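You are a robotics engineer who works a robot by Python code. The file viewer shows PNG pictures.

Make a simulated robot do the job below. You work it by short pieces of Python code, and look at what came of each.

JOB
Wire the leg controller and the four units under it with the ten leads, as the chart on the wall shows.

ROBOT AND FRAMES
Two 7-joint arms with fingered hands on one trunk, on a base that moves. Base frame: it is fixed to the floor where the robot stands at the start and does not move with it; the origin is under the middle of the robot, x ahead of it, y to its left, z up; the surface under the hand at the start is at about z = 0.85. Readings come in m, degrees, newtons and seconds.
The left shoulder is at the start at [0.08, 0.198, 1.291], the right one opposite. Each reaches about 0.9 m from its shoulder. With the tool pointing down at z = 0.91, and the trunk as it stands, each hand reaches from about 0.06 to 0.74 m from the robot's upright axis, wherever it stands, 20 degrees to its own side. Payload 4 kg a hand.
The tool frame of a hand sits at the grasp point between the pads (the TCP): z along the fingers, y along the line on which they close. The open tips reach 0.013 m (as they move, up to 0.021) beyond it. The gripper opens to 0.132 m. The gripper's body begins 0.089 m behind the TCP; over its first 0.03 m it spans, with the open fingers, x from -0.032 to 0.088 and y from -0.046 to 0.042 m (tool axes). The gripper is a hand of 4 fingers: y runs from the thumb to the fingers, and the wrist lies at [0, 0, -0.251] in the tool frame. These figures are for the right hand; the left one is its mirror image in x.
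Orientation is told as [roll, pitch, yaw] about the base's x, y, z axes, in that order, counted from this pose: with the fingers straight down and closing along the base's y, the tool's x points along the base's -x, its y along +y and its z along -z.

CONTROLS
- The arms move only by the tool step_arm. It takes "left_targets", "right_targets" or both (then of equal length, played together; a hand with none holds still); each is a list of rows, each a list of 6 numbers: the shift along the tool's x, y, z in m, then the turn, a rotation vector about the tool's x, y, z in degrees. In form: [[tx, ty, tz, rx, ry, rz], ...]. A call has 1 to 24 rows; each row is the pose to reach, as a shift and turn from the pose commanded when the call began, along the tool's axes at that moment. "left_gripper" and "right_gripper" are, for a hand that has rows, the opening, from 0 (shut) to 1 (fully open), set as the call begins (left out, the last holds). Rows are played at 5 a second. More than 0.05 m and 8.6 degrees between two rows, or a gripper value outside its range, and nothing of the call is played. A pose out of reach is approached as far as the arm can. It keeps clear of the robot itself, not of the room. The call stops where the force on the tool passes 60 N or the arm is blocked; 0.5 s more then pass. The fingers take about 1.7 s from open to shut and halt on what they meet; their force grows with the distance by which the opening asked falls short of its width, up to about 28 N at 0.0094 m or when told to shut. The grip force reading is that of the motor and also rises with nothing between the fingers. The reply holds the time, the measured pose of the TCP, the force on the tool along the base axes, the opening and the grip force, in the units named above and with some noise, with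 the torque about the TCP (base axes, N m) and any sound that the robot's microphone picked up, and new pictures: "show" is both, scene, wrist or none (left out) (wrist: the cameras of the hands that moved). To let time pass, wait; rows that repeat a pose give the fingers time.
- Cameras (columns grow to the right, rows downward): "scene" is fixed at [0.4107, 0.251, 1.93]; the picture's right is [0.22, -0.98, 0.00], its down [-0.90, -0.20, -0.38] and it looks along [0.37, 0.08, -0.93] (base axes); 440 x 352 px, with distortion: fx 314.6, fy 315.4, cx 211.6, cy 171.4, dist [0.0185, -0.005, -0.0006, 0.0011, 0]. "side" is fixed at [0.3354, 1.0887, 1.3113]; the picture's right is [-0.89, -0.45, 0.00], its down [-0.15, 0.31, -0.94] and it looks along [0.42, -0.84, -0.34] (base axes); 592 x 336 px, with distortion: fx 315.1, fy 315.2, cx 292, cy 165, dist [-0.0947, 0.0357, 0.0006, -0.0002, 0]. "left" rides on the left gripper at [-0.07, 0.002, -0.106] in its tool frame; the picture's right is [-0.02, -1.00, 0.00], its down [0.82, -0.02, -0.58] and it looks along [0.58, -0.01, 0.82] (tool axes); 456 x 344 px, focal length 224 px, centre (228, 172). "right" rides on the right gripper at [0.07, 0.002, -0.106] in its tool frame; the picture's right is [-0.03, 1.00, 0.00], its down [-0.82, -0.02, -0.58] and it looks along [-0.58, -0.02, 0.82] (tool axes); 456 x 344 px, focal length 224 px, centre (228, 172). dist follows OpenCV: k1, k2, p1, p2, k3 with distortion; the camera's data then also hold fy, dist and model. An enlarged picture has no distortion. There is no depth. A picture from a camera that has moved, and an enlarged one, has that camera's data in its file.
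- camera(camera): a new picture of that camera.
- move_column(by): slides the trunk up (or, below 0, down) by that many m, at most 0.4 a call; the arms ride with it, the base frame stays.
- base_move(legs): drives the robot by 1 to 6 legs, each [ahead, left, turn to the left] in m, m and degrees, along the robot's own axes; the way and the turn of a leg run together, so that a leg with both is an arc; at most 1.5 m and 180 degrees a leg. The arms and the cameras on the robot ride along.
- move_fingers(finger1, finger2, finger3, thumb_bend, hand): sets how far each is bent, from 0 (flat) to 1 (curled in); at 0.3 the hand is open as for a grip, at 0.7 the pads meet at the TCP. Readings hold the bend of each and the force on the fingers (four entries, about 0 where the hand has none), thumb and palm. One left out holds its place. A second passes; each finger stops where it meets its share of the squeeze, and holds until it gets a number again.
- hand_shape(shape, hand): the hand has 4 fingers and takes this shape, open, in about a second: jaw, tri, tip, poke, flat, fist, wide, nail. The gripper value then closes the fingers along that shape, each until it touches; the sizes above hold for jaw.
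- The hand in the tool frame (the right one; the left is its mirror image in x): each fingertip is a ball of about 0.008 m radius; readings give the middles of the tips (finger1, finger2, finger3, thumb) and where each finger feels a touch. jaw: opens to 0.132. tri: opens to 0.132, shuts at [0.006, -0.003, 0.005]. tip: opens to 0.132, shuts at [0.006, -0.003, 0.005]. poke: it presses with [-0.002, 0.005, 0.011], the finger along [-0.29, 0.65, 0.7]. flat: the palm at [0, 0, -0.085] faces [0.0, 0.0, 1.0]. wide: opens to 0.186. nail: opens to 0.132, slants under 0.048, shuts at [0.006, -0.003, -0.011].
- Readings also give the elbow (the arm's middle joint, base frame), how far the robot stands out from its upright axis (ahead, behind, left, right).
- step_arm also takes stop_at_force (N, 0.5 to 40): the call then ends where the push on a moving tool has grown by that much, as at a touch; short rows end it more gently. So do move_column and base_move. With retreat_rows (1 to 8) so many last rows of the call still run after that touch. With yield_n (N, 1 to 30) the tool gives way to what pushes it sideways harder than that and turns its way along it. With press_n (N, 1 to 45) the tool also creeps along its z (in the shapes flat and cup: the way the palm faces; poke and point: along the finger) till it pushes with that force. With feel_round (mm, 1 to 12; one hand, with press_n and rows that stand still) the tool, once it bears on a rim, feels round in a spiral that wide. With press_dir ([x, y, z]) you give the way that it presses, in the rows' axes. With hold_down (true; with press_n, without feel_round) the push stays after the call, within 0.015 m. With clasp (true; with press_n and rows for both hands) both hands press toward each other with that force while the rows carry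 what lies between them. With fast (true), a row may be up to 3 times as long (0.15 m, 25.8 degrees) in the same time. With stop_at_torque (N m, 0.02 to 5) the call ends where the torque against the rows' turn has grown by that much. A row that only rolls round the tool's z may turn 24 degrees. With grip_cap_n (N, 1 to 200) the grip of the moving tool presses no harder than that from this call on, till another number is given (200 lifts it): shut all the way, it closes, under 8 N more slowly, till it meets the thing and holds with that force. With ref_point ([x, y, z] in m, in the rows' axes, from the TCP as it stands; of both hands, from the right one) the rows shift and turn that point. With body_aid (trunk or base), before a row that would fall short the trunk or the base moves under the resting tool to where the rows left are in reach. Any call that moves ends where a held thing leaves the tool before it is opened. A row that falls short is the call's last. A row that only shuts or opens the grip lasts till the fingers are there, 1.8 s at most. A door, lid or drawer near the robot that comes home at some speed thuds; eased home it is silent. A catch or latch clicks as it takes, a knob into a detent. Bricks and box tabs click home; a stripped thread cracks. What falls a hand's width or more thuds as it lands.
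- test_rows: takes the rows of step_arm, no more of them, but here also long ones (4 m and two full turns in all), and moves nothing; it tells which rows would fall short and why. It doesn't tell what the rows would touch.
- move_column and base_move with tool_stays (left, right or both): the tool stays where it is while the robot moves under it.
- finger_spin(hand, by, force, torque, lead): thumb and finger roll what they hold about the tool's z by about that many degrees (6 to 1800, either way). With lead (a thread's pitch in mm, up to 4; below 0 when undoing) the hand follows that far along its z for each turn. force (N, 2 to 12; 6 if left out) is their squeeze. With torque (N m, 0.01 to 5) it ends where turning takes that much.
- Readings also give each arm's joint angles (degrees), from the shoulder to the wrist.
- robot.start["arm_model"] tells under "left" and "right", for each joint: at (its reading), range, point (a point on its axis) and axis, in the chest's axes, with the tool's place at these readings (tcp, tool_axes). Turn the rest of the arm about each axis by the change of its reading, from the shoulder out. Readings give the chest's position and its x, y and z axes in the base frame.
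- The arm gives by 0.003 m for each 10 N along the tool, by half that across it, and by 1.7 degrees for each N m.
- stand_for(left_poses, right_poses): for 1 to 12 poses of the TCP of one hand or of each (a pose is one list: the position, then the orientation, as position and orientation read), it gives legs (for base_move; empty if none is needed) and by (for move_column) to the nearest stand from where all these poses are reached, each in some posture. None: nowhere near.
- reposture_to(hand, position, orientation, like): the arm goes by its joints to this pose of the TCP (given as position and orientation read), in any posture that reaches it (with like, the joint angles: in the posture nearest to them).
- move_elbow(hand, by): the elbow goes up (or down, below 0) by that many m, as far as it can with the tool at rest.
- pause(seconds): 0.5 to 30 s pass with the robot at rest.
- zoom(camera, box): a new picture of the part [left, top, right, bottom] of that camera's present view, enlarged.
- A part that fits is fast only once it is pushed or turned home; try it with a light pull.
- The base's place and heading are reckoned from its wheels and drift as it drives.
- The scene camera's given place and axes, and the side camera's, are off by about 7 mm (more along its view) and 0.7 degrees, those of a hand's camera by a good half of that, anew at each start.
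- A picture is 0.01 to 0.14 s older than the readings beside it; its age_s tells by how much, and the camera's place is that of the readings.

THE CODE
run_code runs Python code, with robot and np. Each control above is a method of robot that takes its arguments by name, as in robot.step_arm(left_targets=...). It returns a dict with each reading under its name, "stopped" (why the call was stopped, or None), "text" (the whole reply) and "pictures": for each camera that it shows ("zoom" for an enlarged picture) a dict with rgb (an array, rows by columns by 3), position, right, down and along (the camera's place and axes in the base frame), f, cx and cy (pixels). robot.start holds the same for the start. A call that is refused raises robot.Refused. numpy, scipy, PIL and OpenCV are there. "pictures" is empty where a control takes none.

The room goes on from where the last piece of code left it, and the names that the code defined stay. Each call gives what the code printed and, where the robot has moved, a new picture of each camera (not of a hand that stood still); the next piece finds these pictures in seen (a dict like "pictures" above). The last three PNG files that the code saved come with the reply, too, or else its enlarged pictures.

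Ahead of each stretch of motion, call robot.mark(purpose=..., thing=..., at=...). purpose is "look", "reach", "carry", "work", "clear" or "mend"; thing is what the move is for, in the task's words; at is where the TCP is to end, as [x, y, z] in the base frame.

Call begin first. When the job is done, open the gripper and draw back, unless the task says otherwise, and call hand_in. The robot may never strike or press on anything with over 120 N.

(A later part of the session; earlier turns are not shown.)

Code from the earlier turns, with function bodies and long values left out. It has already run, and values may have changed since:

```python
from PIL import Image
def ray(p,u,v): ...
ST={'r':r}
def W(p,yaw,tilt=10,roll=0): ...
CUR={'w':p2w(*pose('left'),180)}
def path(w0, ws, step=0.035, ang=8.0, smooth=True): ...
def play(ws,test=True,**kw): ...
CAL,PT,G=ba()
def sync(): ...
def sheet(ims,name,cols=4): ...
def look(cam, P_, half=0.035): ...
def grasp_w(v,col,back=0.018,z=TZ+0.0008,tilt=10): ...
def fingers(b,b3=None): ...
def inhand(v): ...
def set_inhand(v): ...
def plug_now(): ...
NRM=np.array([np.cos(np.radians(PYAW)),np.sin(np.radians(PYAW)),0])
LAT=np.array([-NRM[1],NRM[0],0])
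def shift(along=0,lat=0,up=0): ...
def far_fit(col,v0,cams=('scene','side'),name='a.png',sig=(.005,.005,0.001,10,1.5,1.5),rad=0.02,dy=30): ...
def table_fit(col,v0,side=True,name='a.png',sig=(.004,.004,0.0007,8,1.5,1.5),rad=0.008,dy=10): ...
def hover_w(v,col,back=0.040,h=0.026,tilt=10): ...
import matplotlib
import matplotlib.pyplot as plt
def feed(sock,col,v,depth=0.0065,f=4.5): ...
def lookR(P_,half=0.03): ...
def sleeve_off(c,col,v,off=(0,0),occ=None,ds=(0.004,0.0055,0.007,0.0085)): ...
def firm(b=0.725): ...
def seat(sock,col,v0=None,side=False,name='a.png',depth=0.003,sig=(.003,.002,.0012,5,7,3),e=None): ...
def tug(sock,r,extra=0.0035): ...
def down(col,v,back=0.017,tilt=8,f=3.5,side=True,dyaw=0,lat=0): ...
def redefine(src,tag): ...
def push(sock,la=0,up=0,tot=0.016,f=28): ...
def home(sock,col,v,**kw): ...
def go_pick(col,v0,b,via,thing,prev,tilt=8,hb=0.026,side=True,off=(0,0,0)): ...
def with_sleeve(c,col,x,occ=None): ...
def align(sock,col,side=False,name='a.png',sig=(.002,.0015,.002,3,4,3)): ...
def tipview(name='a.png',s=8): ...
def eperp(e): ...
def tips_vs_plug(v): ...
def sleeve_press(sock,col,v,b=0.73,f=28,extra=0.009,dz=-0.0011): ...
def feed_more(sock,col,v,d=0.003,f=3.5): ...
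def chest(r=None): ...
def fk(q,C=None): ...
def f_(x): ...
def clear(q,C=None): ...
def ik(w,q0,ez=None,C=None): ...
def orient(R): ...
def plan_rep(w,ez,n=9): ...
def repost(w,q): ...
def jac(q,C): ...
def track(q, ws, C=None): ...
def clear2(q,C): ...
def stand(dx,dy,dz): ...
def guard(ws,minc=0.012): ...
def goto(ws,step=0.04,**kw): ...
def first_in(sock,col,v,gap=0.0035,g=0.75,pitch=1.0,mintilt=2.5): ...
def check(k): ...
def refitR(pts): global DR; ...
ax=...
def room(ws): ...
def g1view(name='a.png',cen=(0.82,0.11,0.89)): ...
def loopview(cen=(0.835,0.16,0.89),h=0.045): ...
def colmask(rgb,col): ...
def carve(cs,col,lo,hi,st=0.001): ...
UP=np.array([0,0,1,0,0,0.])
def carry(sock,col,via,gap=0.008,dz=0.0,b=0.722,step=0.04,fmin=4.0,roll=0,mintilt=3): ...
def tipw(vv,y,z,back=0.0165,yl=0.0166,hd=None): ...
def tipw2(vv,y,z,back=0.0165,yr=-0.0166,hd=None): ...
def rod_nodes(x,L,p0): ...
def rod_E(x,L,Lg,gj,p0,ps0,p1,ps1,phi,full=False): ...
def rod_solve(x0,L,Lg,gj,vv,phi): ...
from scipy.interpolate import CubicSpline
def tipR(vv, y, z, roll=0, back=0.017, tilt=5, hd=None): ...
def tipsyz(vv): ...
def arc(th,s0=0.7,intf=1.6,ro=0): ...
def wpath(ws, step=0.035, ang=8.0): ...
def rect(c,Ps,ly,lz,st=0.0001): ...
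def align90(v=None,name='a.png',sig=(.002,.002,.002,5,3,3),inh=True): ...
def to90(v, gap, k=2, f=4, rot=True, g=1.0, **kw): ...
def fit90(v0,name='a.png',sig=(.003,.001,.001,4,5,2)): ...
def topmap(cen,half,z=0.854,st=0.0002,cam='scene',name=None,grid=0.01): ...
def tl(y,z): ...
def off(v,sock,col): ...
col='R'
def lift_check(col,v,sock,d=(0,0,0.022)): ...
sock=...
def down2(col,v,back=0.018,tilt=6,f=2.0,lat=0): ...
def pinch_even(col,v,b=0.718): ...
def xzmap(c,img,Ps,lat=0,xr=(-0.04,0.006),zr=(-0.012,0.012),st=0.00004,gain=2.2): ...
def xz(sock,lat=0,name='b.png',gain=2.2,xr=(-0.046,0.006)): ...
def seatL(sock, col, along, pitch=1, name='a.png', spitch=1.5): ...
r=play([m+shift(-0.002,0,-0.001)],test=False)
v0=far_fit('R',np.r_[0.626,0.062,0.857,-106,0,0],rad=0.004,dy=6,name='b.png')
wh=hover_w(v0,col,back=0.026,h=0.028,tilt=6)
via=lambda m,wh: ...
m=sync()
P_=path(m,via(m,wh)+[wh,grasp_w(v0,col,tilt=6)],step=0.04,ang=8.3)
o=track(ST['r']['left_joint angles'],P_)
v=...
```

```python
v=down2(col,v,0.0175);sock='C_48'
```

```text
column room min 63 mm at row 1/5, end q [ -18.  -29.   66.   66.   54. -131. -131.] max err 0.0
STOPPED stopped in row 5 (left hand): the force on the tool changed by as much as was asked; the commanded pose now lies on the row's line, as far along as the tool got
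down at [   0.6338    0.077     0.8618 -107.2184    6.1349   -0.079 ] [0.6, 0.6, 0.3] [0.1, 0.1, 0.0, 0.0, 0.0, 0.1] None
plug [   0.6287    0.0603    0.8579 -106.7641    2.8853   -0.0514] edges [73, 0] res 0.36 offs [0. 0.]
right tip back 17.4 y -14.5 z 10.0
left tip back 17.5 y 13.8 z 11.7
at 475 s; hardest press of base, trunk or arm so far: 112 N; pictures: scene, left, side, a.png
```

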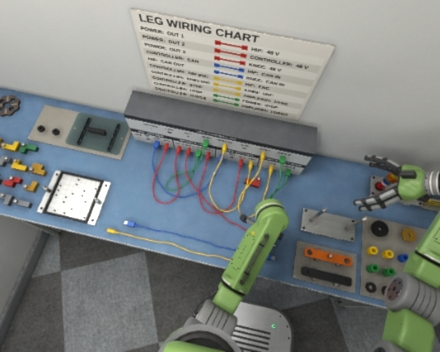

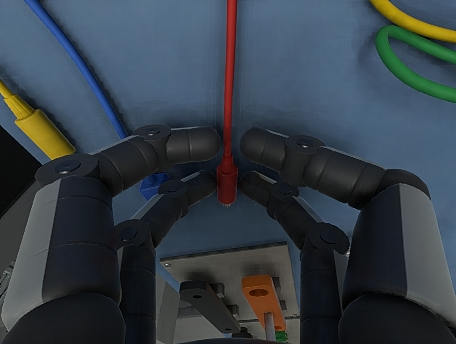

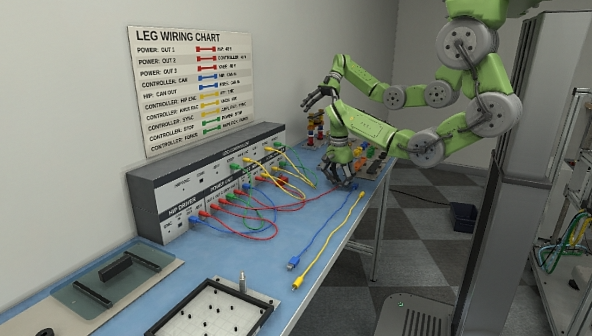

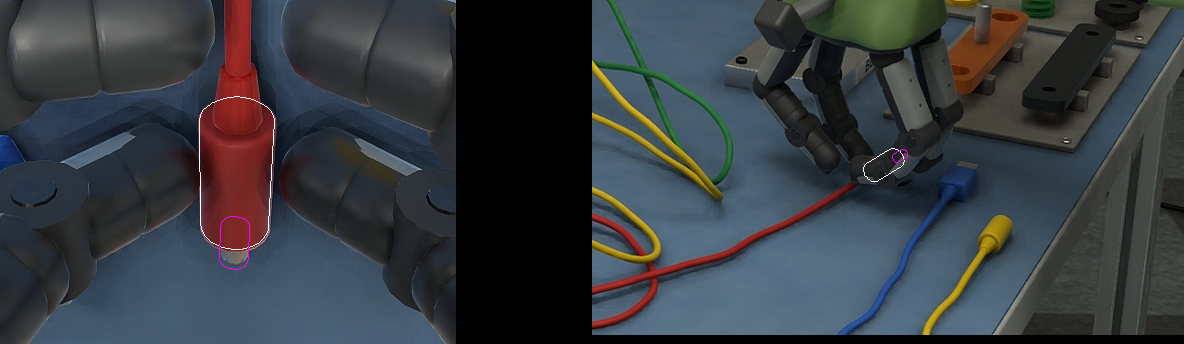

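```python
m=sync();r=play([m-UP*0.0012],test=False);print(r['left_contact_force'],r['left_finger forces'],CUR['m'][2])
v,ok=pinch_even(col,v,0.722);ft=ST['r']['left_fingertips']
if abs(ft[1][1]+ft[2][1])<0.0042 and abs(ft[1][2]-ft[2][2])<0.0016:
    r=lift_check(col,v,sock,(0.008,0.002,0.02))
    vp=plug_now();x=table_fit(col,vp,rad=0,sig=(.002,.002,0.002,4,5,.01));print(inhand(x))
```

```text
[-0.1, 1.4, 2.3] [0.1, 1.1, 1.0, 0.0, 0.1, 0.0] 0.8585831723792086
pinch [0.0, 6.8, 5.5, 0.0, 0.0, 0.0] [[0.0187, 0.0128, 0.0055], [0.0173, -0.0116, 0.0053]] [-1.2, 0.8, 3.2]
plug [   0.6289    0.062     0.8576 -106.8319    0.9032    0.1168] edges [55, 0] res 0.2 offs [0. 0.]
inhand (array([ 0.0141,  0.0005, -0.0013]), np.float64(0.36321448696773473))
[None, [0.0188, 0.0075, 0.0081], [0.019, -0.0061, 0.0064], None]
column room min 63 mm at row 2/2, end q [ -18.  -28.   70.   64.   57. -135. -128.] max err 0.1
lifted [-0.6, -1.2, -0.5] [4.6, 4.8] [[0.0187, 0.0128, 0.0055], [0.0174, -0.0119, 0.0044]] [None, [0.0181, 0.0055, 0.0072], [0.0182, -0.0056, 0.0069], None]
plug [   0.6383    0.0659    0.8777 -106.6204    1.4704    0.1296] edges [58, 0] res 0.16 offs [0. 0.]
(array([ 0.0135,  0.0008, -0.001 ]), np.float64(0.5082436052090031))
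at 477 s; hardest press of base, trunk or arm so far: 112 N; pictures: scene, left, side, b.png, a.png
```

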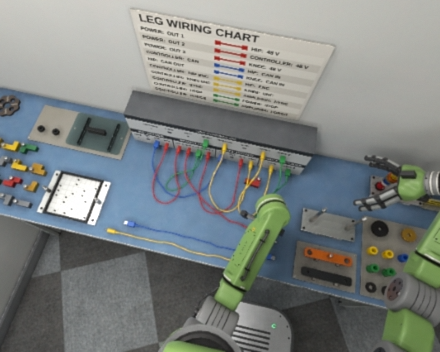

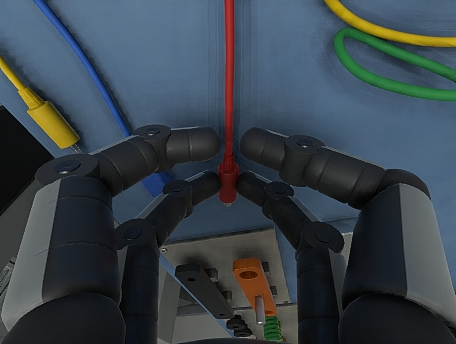

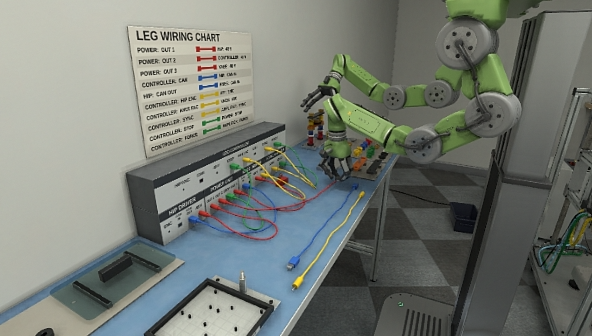

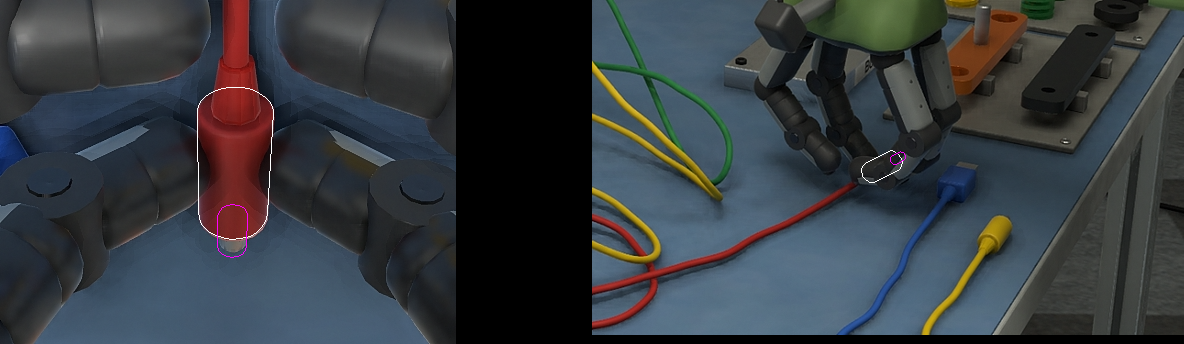

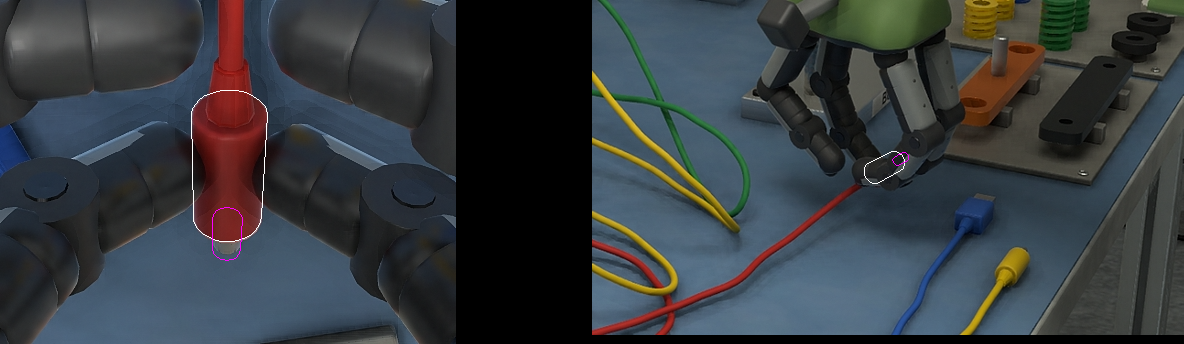

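```python
vp=x.copy();a=np.radians(vp[3]);vp[:3]+=0.0025*np.array([np.cos(a),np.sin(a),-0.95]);vp[4]=1;set_inhand(vp)
v=carry(sock,col,lambda wt:[W([0.71,0.09,0.945],-75,6),W([0.785,0.21,1.0],-25,6),W([0.81,0.37,1.0],-4,5),W([wt[0]-0.025,wt[1],wt[2]+0.006],wt[3],wt[4])],gap=0.008,step=0.035,fmin=3.5)
```

```text
column room min 50 mm at row 6/17, end q [  20.   30.   52.   22.   44. -122.  -69.] max err 0.0
arrived [-0.7, -0.6, -0.8] [0.0, 4.6, 4.7, 0.1, 0.0, 0.1] [[0.0187, 0.0128, 0.0055], [0.0176, -0.011, 0.0045]] [None, [0.0178, 0.0064, 0.0065], [0.018, -0.006, 0.0074], None] [ 0.8747  0.4201  0.975  -1.4069  5.1835 -0.    ]
selfloc [0.41, ('sock', np.float64(0.86))] area 1.09 e mm [ 1.2 -0.4 -0.2]
sleeve 1.2 mm -> pitch 1.3
angles [-0.2  1.3  0.5] moved in hand [ 0.3  0.6 -0.2] [0.7 1.  0. ] [56, 28] 0.32 offs [ 0.4  1.3  0.  -0. ] [0.5  0.02]
TIP from socket mm: along -7.3 lateral -0.9 up 2.7
at 481 s; hardest press of base, trunk or arm so far: 112 N; pictures: scene, left, side, a.png
```

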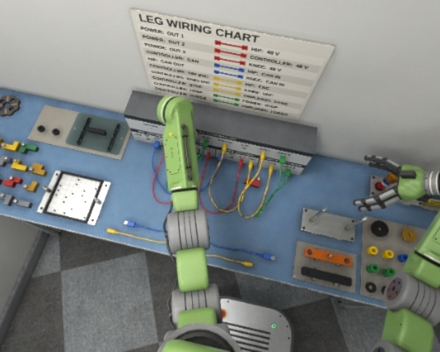

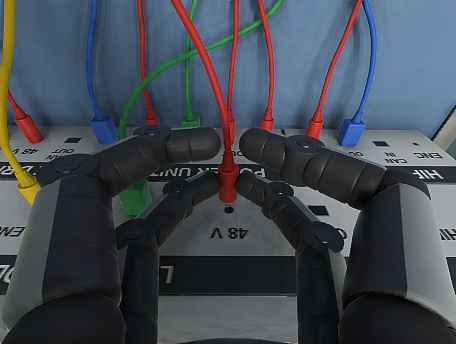

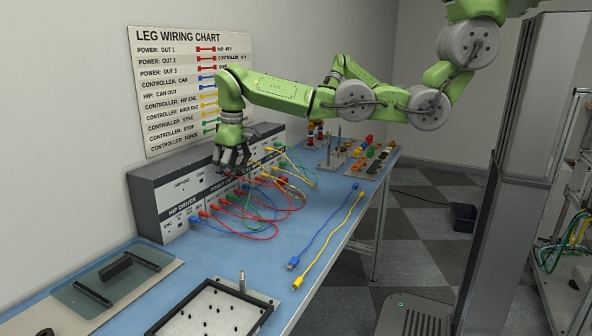

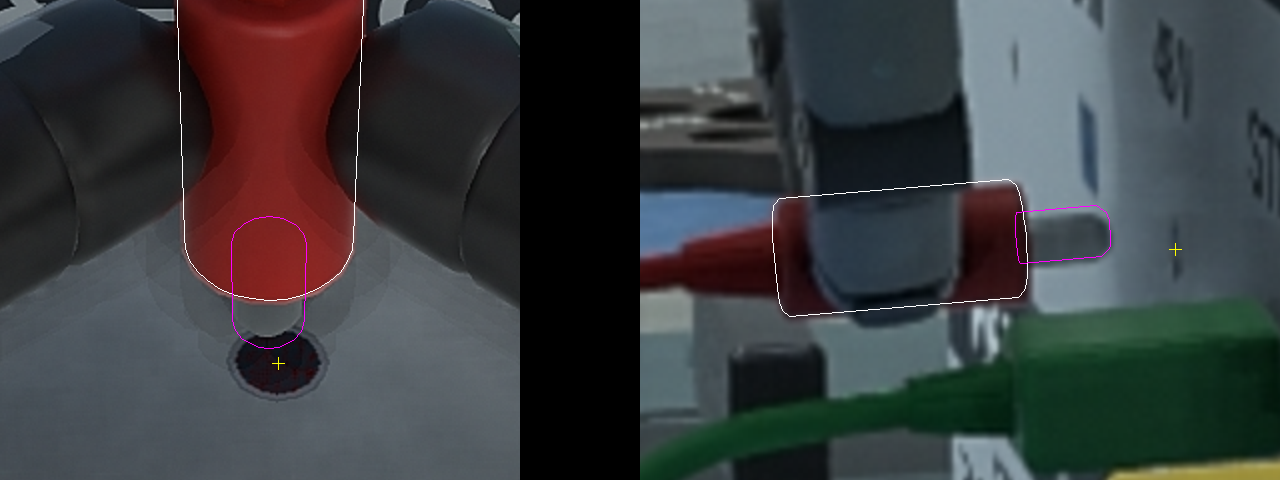

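```python
v[2]-=0.0004
first_in(sock,col,v,g=0.9)
v,S=align(sock,col);xz(sock,lat=off(v,sock,col)[1]*1e-3,gain=1.8,xr=(-0.052,0.006))
```

```text
asked [ 3.9  0.7 -2.1] [0. 0. 0.] [-0.3, 0.3, -1.0] [None, [0.019, 0.0054, 0.007], [0.0183, -0.006, 0.0067], None]
selfloc [0.19, ('sock', np.float64(0.54))] area 1.05 e mm [ 0.9  1.1 -0.3]
sleeve 0.9 mm -> pitch 2.7
angles [-0.2  2.7  0.4] moved in hand [-0.   0.   0.7] [-0.   1.4  0. ] [59, 24] 0.36 offs [ 0.  -1.1 -0.   0. ] [0.17 0.03]
TIP from socket mm: along -4.0 lateral 0.6 up 0.9
at 482 s; hardest press of base, trunk or arm so far: 112 N; pictures: scene, left, side, a.png, b.png
```

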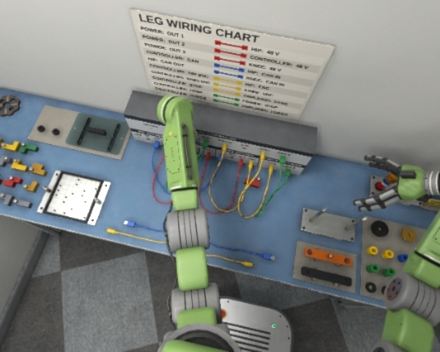

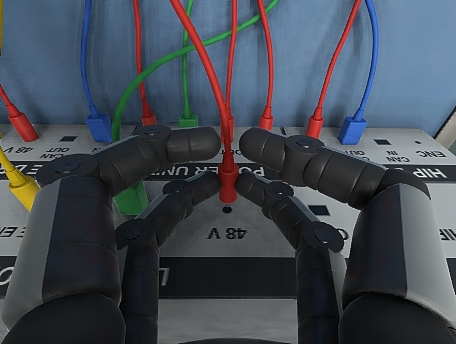

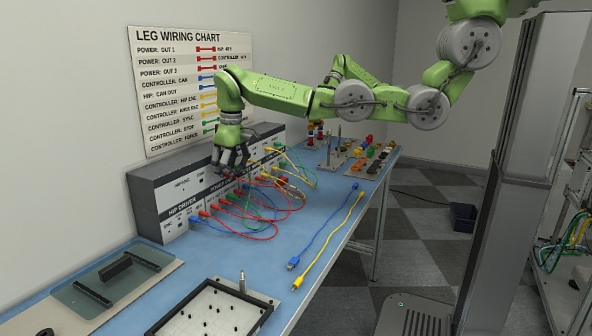

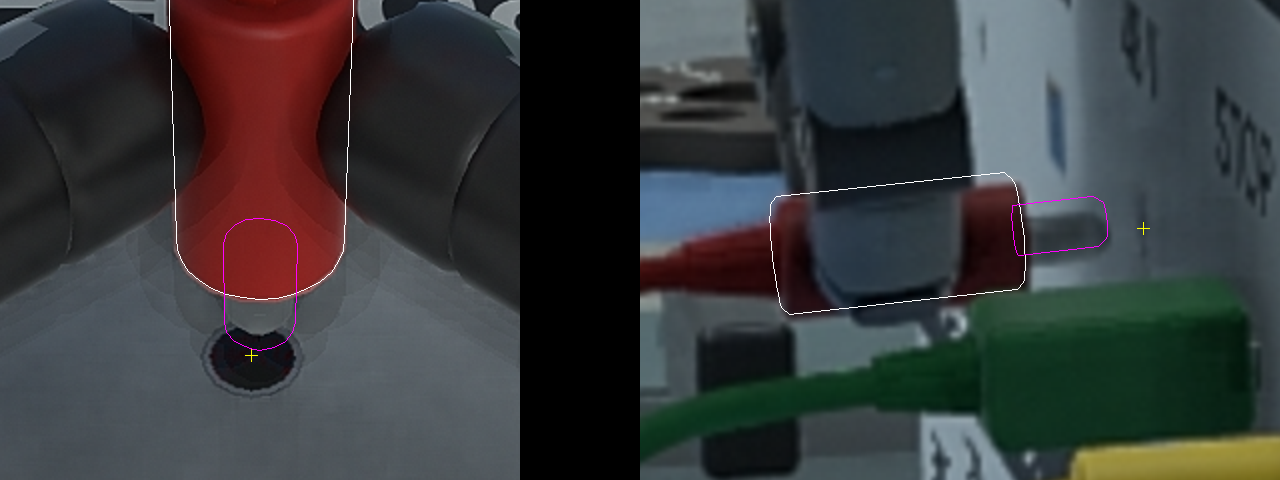

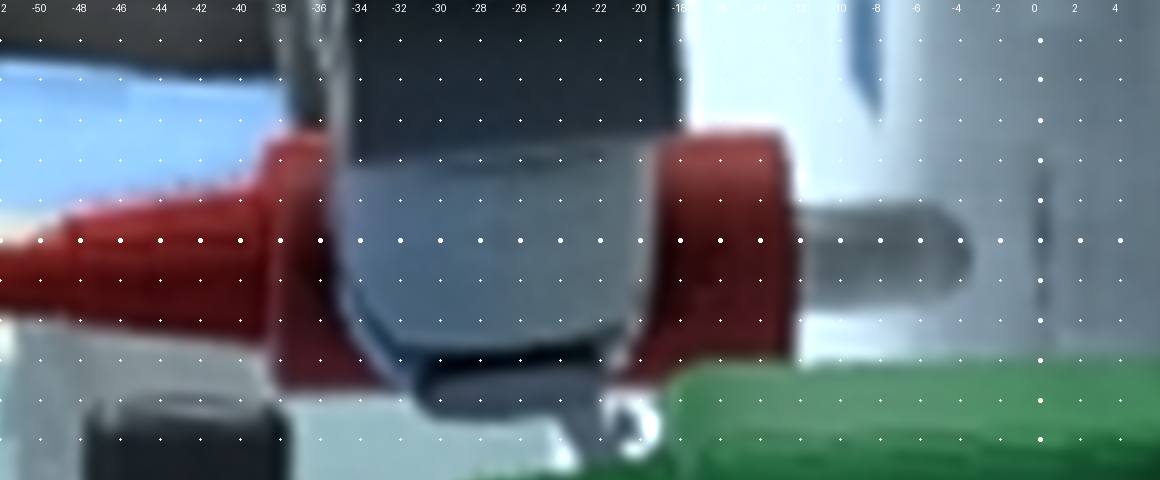

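```python
Ps=PT[sock];v=np.r_[Ps-NRM*0.0129+LAT*0.0005+[0,0,-0.0009],-0.2,0.5,0];set_inhand(v+np.r_[CUR['e'],0,0,0])
feed(sock,col,v,0.0055,3.3);print(ST['r']['left_fingertips'][1:3])
xz(sock,gain=1.8);v=seatL(sock,col,0.006,spitch=3)
```

```text
STOPPED stopped in row 3 (left hand): the force on the tool changed by as much as was asked; the commanded pose now lies on the row's line, as far along as the tool got
feed [-2.3, -0.1, -0.4] [4.7, 4.8] moved [6.1 0.4 0.7] asked [ 8.9 -0.8  0.8]
[[0.0187, 0.0128, 0.0055], [0.0176, -0.011, 0.0045]]
FRONT along -6.0 lateral 1.3 up -0.0 [-0.7  3.4  0. ] [59] 0.46 e [-0.1  0.  -0.1] offs [ 4.2 -0.5]
at 483 s; hardest press of base, trunk or arm so far: 112 N; pictures: scene, left, side, b.png, a.png
```

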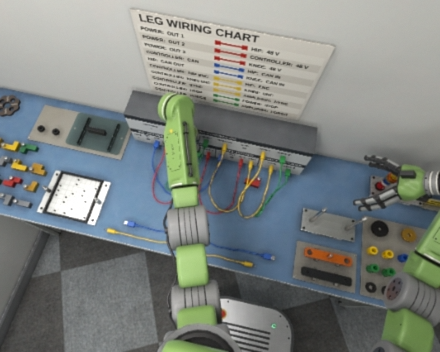

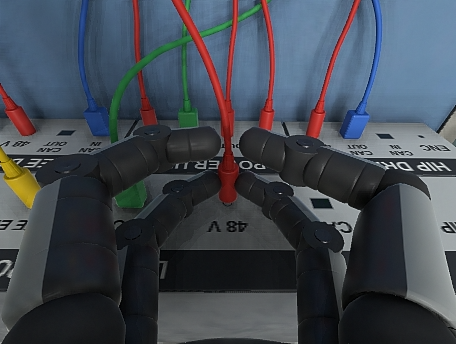

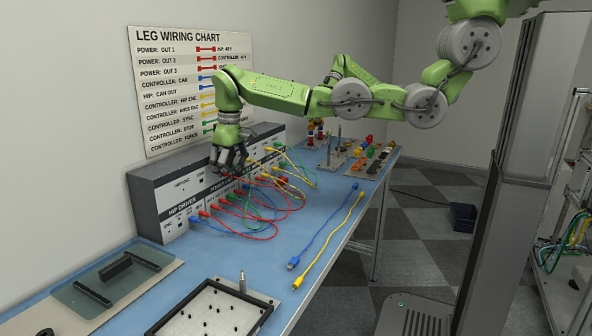

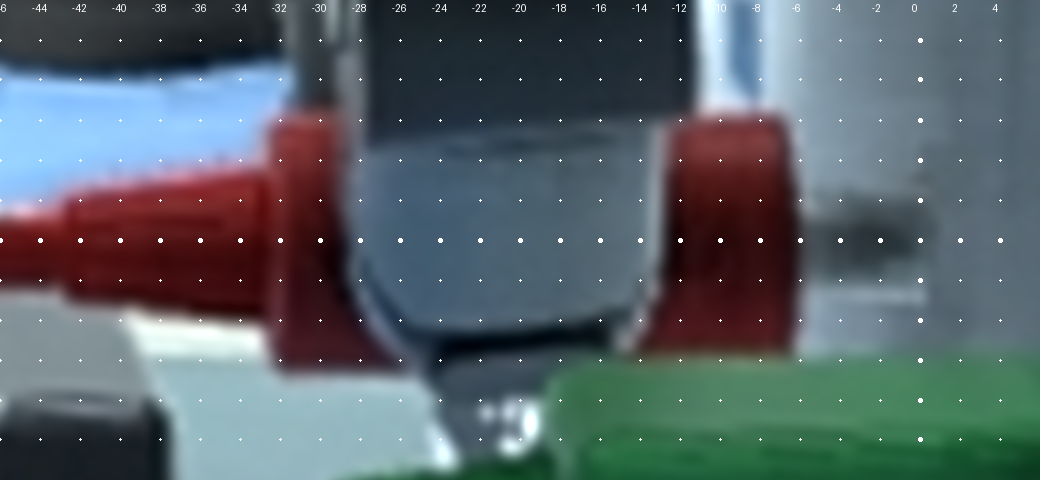

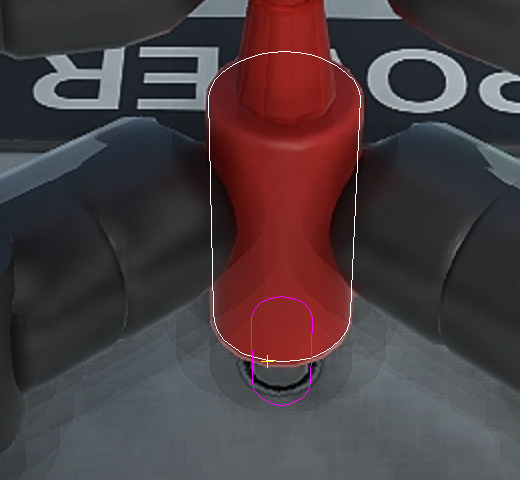

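```python
m=sync()
r=play([m+shift(0.0012,0,0.0002),m+shift(0.003,0,0.0005)],test=False,stop_at_force=3.0);print('more',r['left_contact_force'],r['left_finger forces'][1:3],r.get('left_touch'),r['left_fingertips'][1:3],((CUR['m']-m)[:3]*1e3).round(1))
xz(sock,gain=1.8);v=seatL(sock,col,0.0055,spitch=1)
```

```text
more [-4.3, -0.3, 0.1] [4.7, 4.6] [None, [0.0178, 0.0053, 0.0073], [0.0185, -0.0062, 0.0062], None] [[0.0187, 0.0128, 0.0055], [0.0176, -0.011, 0.0045]] [ 3.2 -0.7  1. ]
FRONT along -5.5 lateral 0.7 up -0.0 [-1.2  1.1  0. ] [59] 0.37 e [ 0.4 -0.   0.7] offs [2.4 1.2]
at 484 s; hardest press of base, trunk or arm so far: 112 N; pictures: scene, side, b.png, a.png
```

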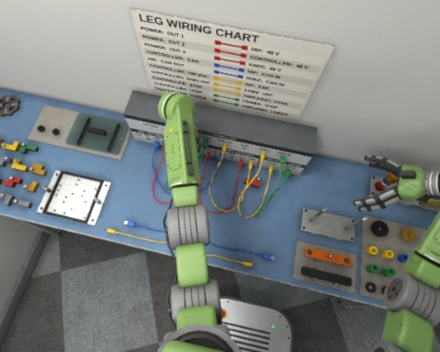

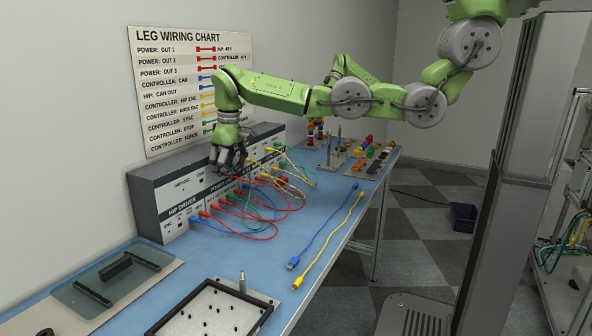

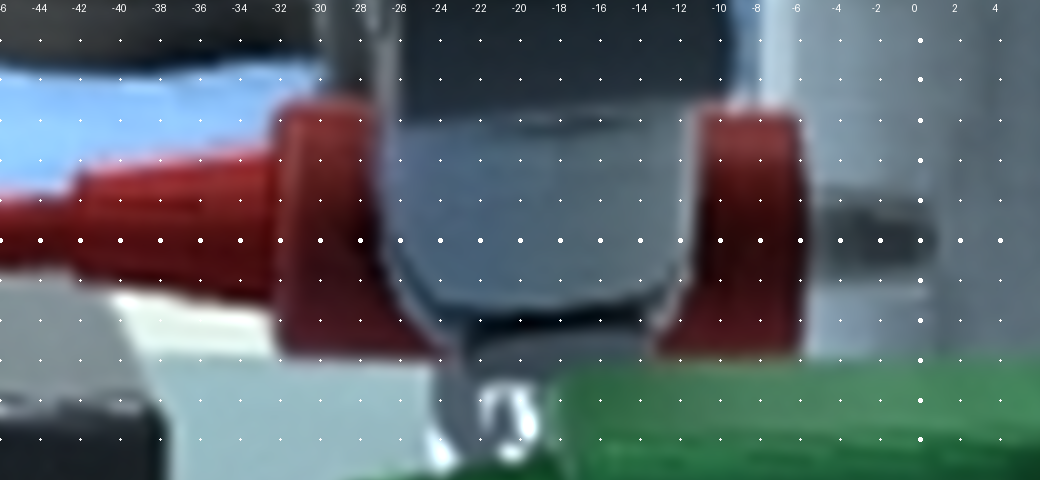

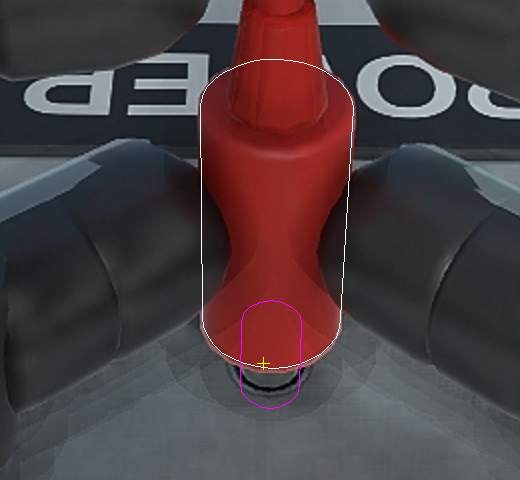

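```python
r=fingers(0.735);print(r['left_contact_force'],r['left_finger forces'][1:3],r.get('left_touch'),r['left_fingertips'][1:3])
xz(sock,gain=1.8);v=seatL(sock,col,0.0058,spitch=1)
```

```text
[-0.1, -0.5, -0.3] [0.0, 0.0] None [[0.0174, 0.006, 0.0032], [0.0187, -0.0059, 0.0026]]
FRONT along -5.8 lateral -0.0 up -0.1 [-0.9  1.   0. ] [0] 9 e [ 0.2 -0.   0.3] offs [0. 0.]
at 485 s; hardest press of base, trunk or arm so far: 112 N; pictures: scene, side, b.png, a.png
```

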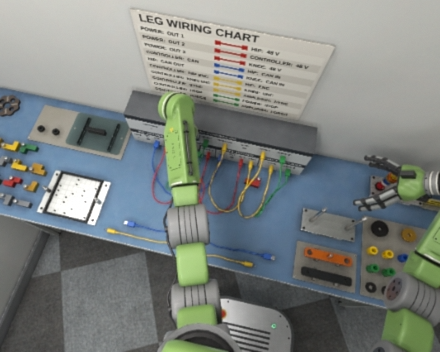

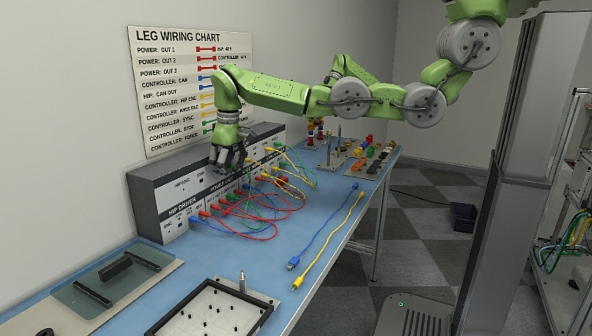

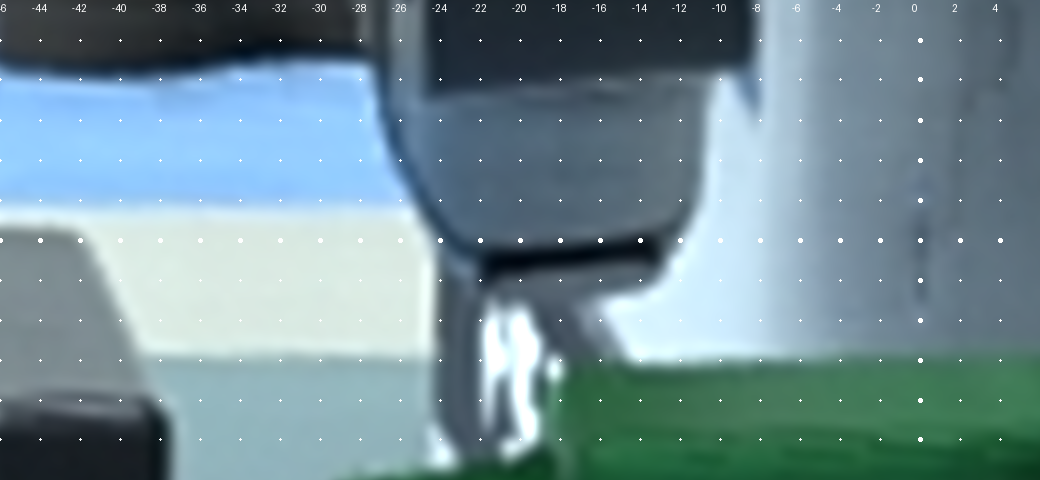

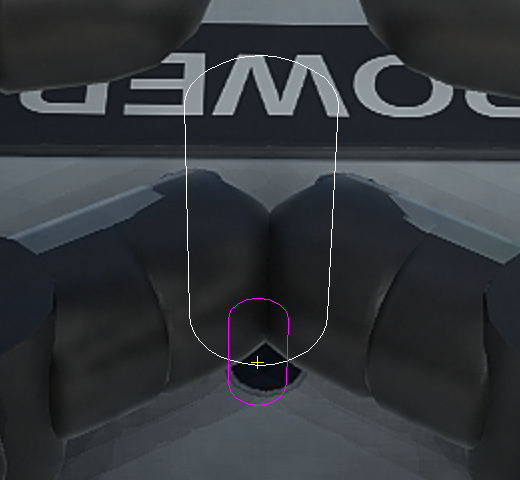

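```python
print([l for l in ST['r']['text'].split('\n') if 'heard' in l])
cen=np.array([0.85,0.41,0.865])
cs=[look('side',cen,0.055),look('left',cen,0.07),lookR(cen,0.06)]
Image.fromarray(cs[0]['rgb']).resize((1184,672),Image.BICUBIC).save('a.png')
sheet([Image.fromarray(c['rgb']).resize((912,688),Image.BICUBIC) for c in cs[1:]],'b.png')
```

```text
[]
at 485 s; hardest press of base, trunk or arm so far: 112 N; pictures: a.png, b.png
```

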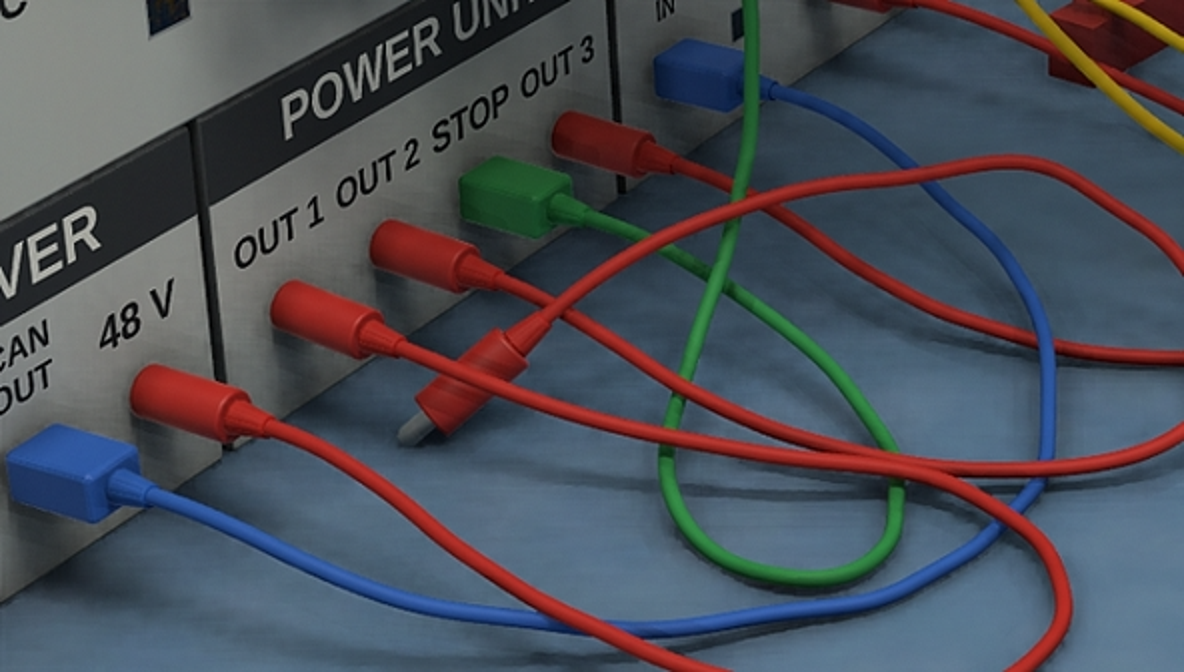

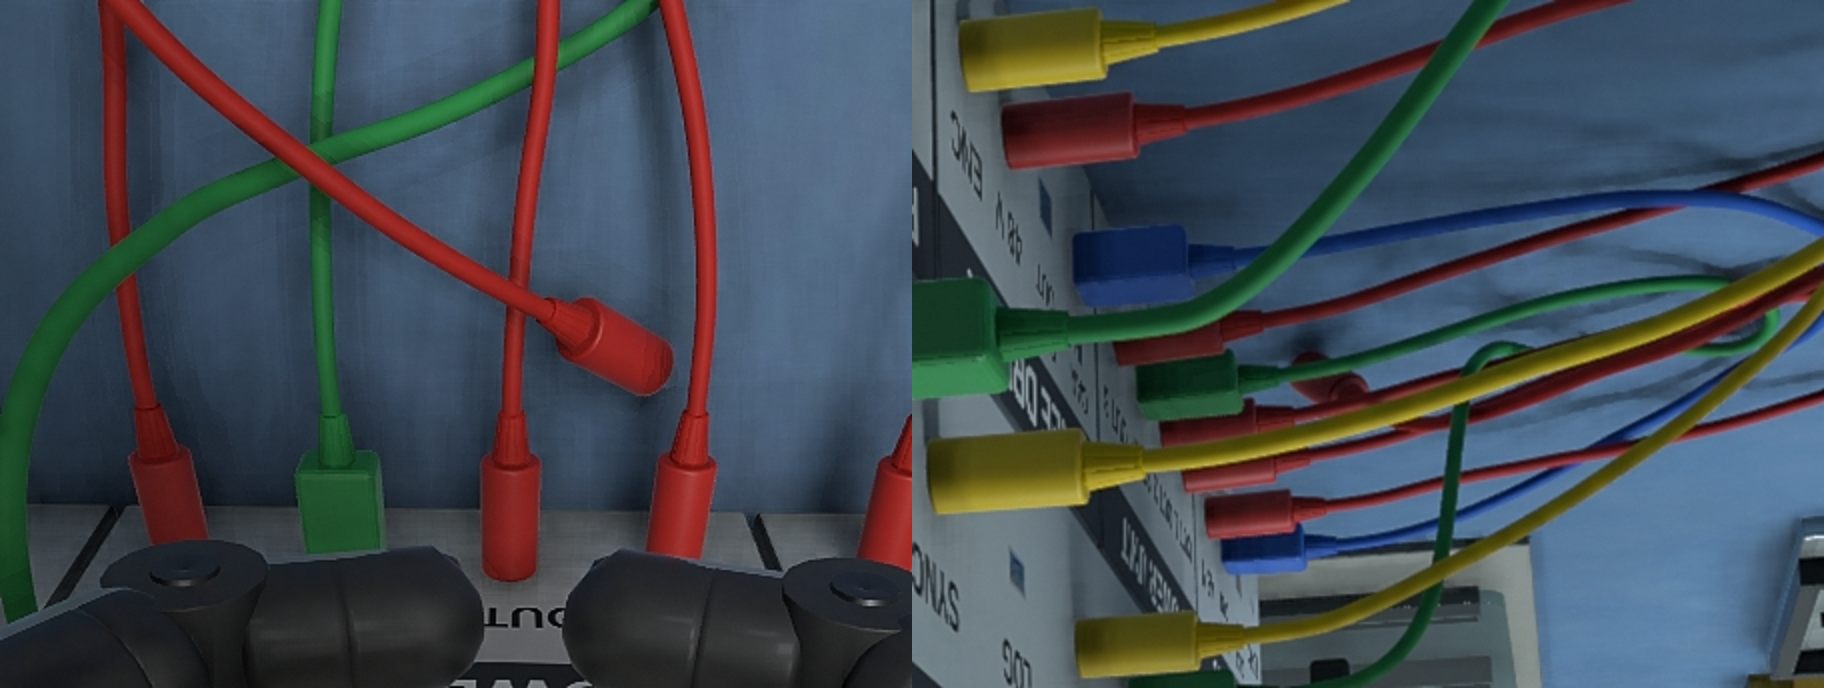

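```python
cen=np.array([0.80,0.39,0.875])
cs=[look('side',cen,0.085),look('left',cen+[0.01,0,0],0.11)]
v0=np.r_[0.868,0.452,0.86,45,-35,0]
def tri(c0,uv0,c1,uv1):
    (o0,d0),(o1,d1)=ray(c0,*uv0),ray(c1,*uv1);t=np.linalg.lstsq(np.c_[d0,-d1],o1-o0,rcond=None)[0];return (o0+d0*t[0]+o1+d1*t[1])/2,np.linalg.norm(o0+d0*t[0]-o1-d1*t[1])
G=carve(cs,'R',(0.68,0.26,0.851),(0.90,0.50,0.93),0.0015);GG=carve(cs,'G',(0.70,0.30,0.851),(0.90,0.50,0.98),0.0015)
import matplotlib;matplotlib.use('Agg');import matplotlib.pyplot as plt
fig,ax=plt.subplots(1,2,figsize=(15,7))
for A,Q in zip(ax,(G,GG)):
    Q=Q[np.argsort(Q[:,2])];s=A.scatter(Q[:,1],Q[:,0],c=Q[:,2],s=4,cmap='turbo',vmin=0.85,vmax=0.93);A.invert_xaxis();A.set_aspect('equal');A.grid();plt.colorbar(s)
plt.tight_layout();plt.savefig('a.png',dpi=90);plt.close()
sheet([Image.fromarray(c['rgb']).resize((c['rgb'].shape[1]*3//2,c['rgb'].shape[0]*3//2),Image.BICUBIC) for c in cs],'b.png')
```

```text
Traceback (most recent call last):
  File "code291", line 7, in <module>
    import matplotlib;matplotlib.use('Agg');import matplotlib.pyplot as plt
    ^^^^^^^^^^^^^^^^^
ModuleNotFoundError: No module named 'matplotlib'
at 485 s; hardest press of base, trunk or arm so far: 112 N; pictures: 4686_zoom.png, 4689_zoom.png
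```

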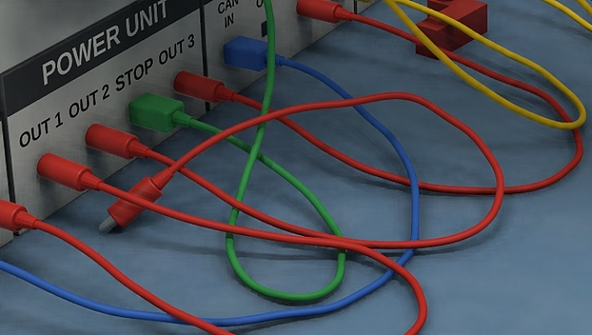

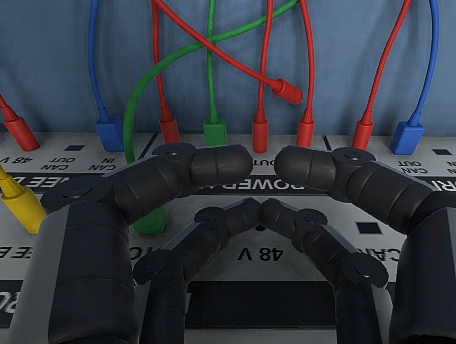

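```python
cS,cL=cs
def curve3(c0,pts0,c1,pts1):
    q=np.array(pts1,float);s=np.r_[0,np.cumsum(np.linalg.norm(np.diff(q,axis=0),axis=1))];Q=CubicSpline(s,q)(np.linspace(0,s[-1],400)) if len(q)>2 else np.linspace(q[0],q[1],400);out=[]
    for p in pts0:
        R_=[tri(c0,p,c1,a) for a in Q];k=int(np.argmin([a[1] for a in R_]));out.append(R_[k][0]);print(p,R_[k][0].round(3),round(R_[k][1]*1e3,1),Q[k].round(0))
    return np.array(out)
print('red');RC=curve3(cS,[(120,215),(145,192),(163,177),(180,163),(215,137),(240,127),(262,120),(290,111),(310,106)],cL,[(297,98),(285,90),(265,80),(235,64),(208,46),(180,22),(157,0),(140,-18)])
print('green');GC=curve3(cS,[(270,10),(272,50),(268,90),(262,120),(252,160),(240,195)],cL,[(130,165),(131,120),(138,92),(160,65),(185,50),(208,41),(250,25),(300,2)])
im,px=topmap((0.72,0.40),0.17,name='a.png',st=0.0004,grid=0.02)
```

```text
red
(120, 215) [0.869 0.449 0.858] 0.0 [293.  95.]
(145, 192) [0.861 0.439 0.868] 0.1 [282.  88.]
(163, 177) [0.855 0.43  0.874] 0.0 [272.  84.]
(180, 163) [0.85  0.423 0.88 ] 0.0 [262.  79.]
(215, 137) [0.839 0.406 0.89 ] 0.1 [238.  66.]
(240, 127) [0.831 0.395 0.892] 0.0 [219.  54.]
(262, 120) [0.824 0.385 0.893] 0.1 [203.  42.]
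(290, 111) [0.814 0.375 0.896] 0.1 [181.  23.]
(310, 106) [0.806 0.367 0.897] 0.0 [164.   7.]
green
(270, 10) [0.825 0.373 0.951] 0.6 [155.  69.]
(272, 50) [0.832 0.363 0.922] 0.6 [155.  69.]
(268, 90) [0.858 0.331 0.88 ] 0.0 [139.  90.]
(262, 120) [0.826 0.383 0.892] 0.0 [200.  44.]
(252, 160) [0.823 0.397 0.876] 0.0 [225.  35.]
(240, 195) [0.818 0.416 0.866] 0.0 [253.  24.]
at 485 s; hardest press of base, trunk or arm so far: 112 N; pictures: a.png
```

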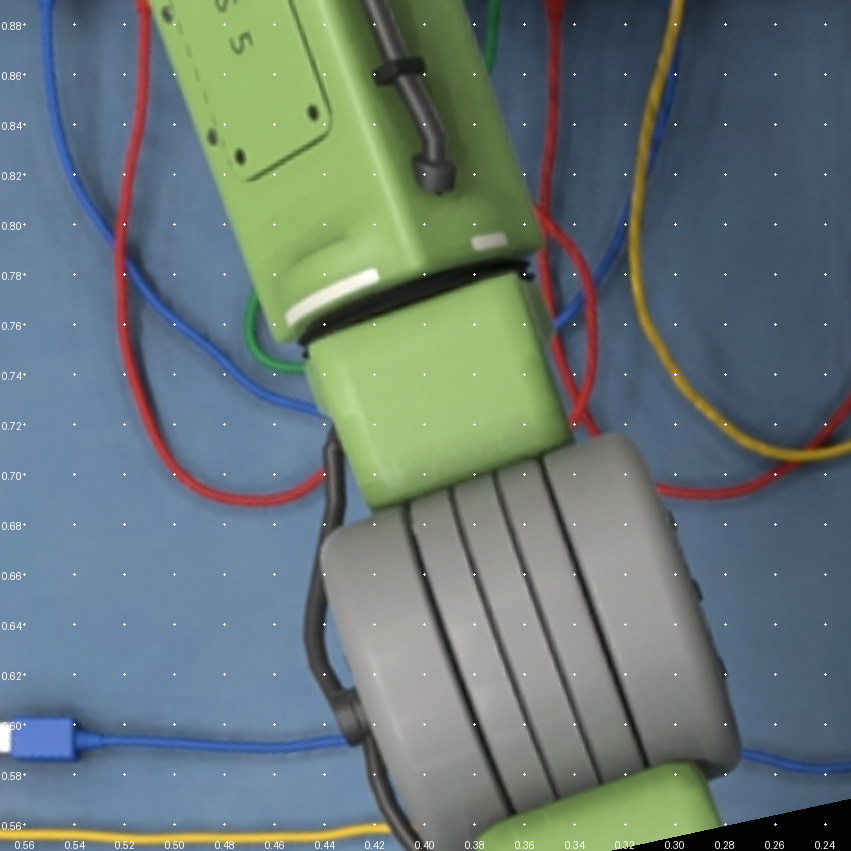

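```python
import inspect
print(CUR['w'],ST['r']['left_fingertips'],ST['r']['left_joint angles'])
cs=g1view('a.png',(0.84,0.42,0.88))
im,px_=topmap((0.74,0.36),0.22,st=0.0005,name='b.png',grid=0.04)
```

```text
[ 0.8884  0.4218  0.976  -1.3472  5.5674  0.4587] [[-0.0182, 0.0126, -0.0106], [0.0174, 0.006, 0.0032], [0.0187, -0.0059, 0.0026], [-0.0181, -0.012, -0.0109]] [19.0, 32.2, 49.7, 20.8, 42.7, -120.1, -69.6]
at 485 s; hardest press of base, trunk or arm so far: 112 N; pictures: a.png, b.png
```

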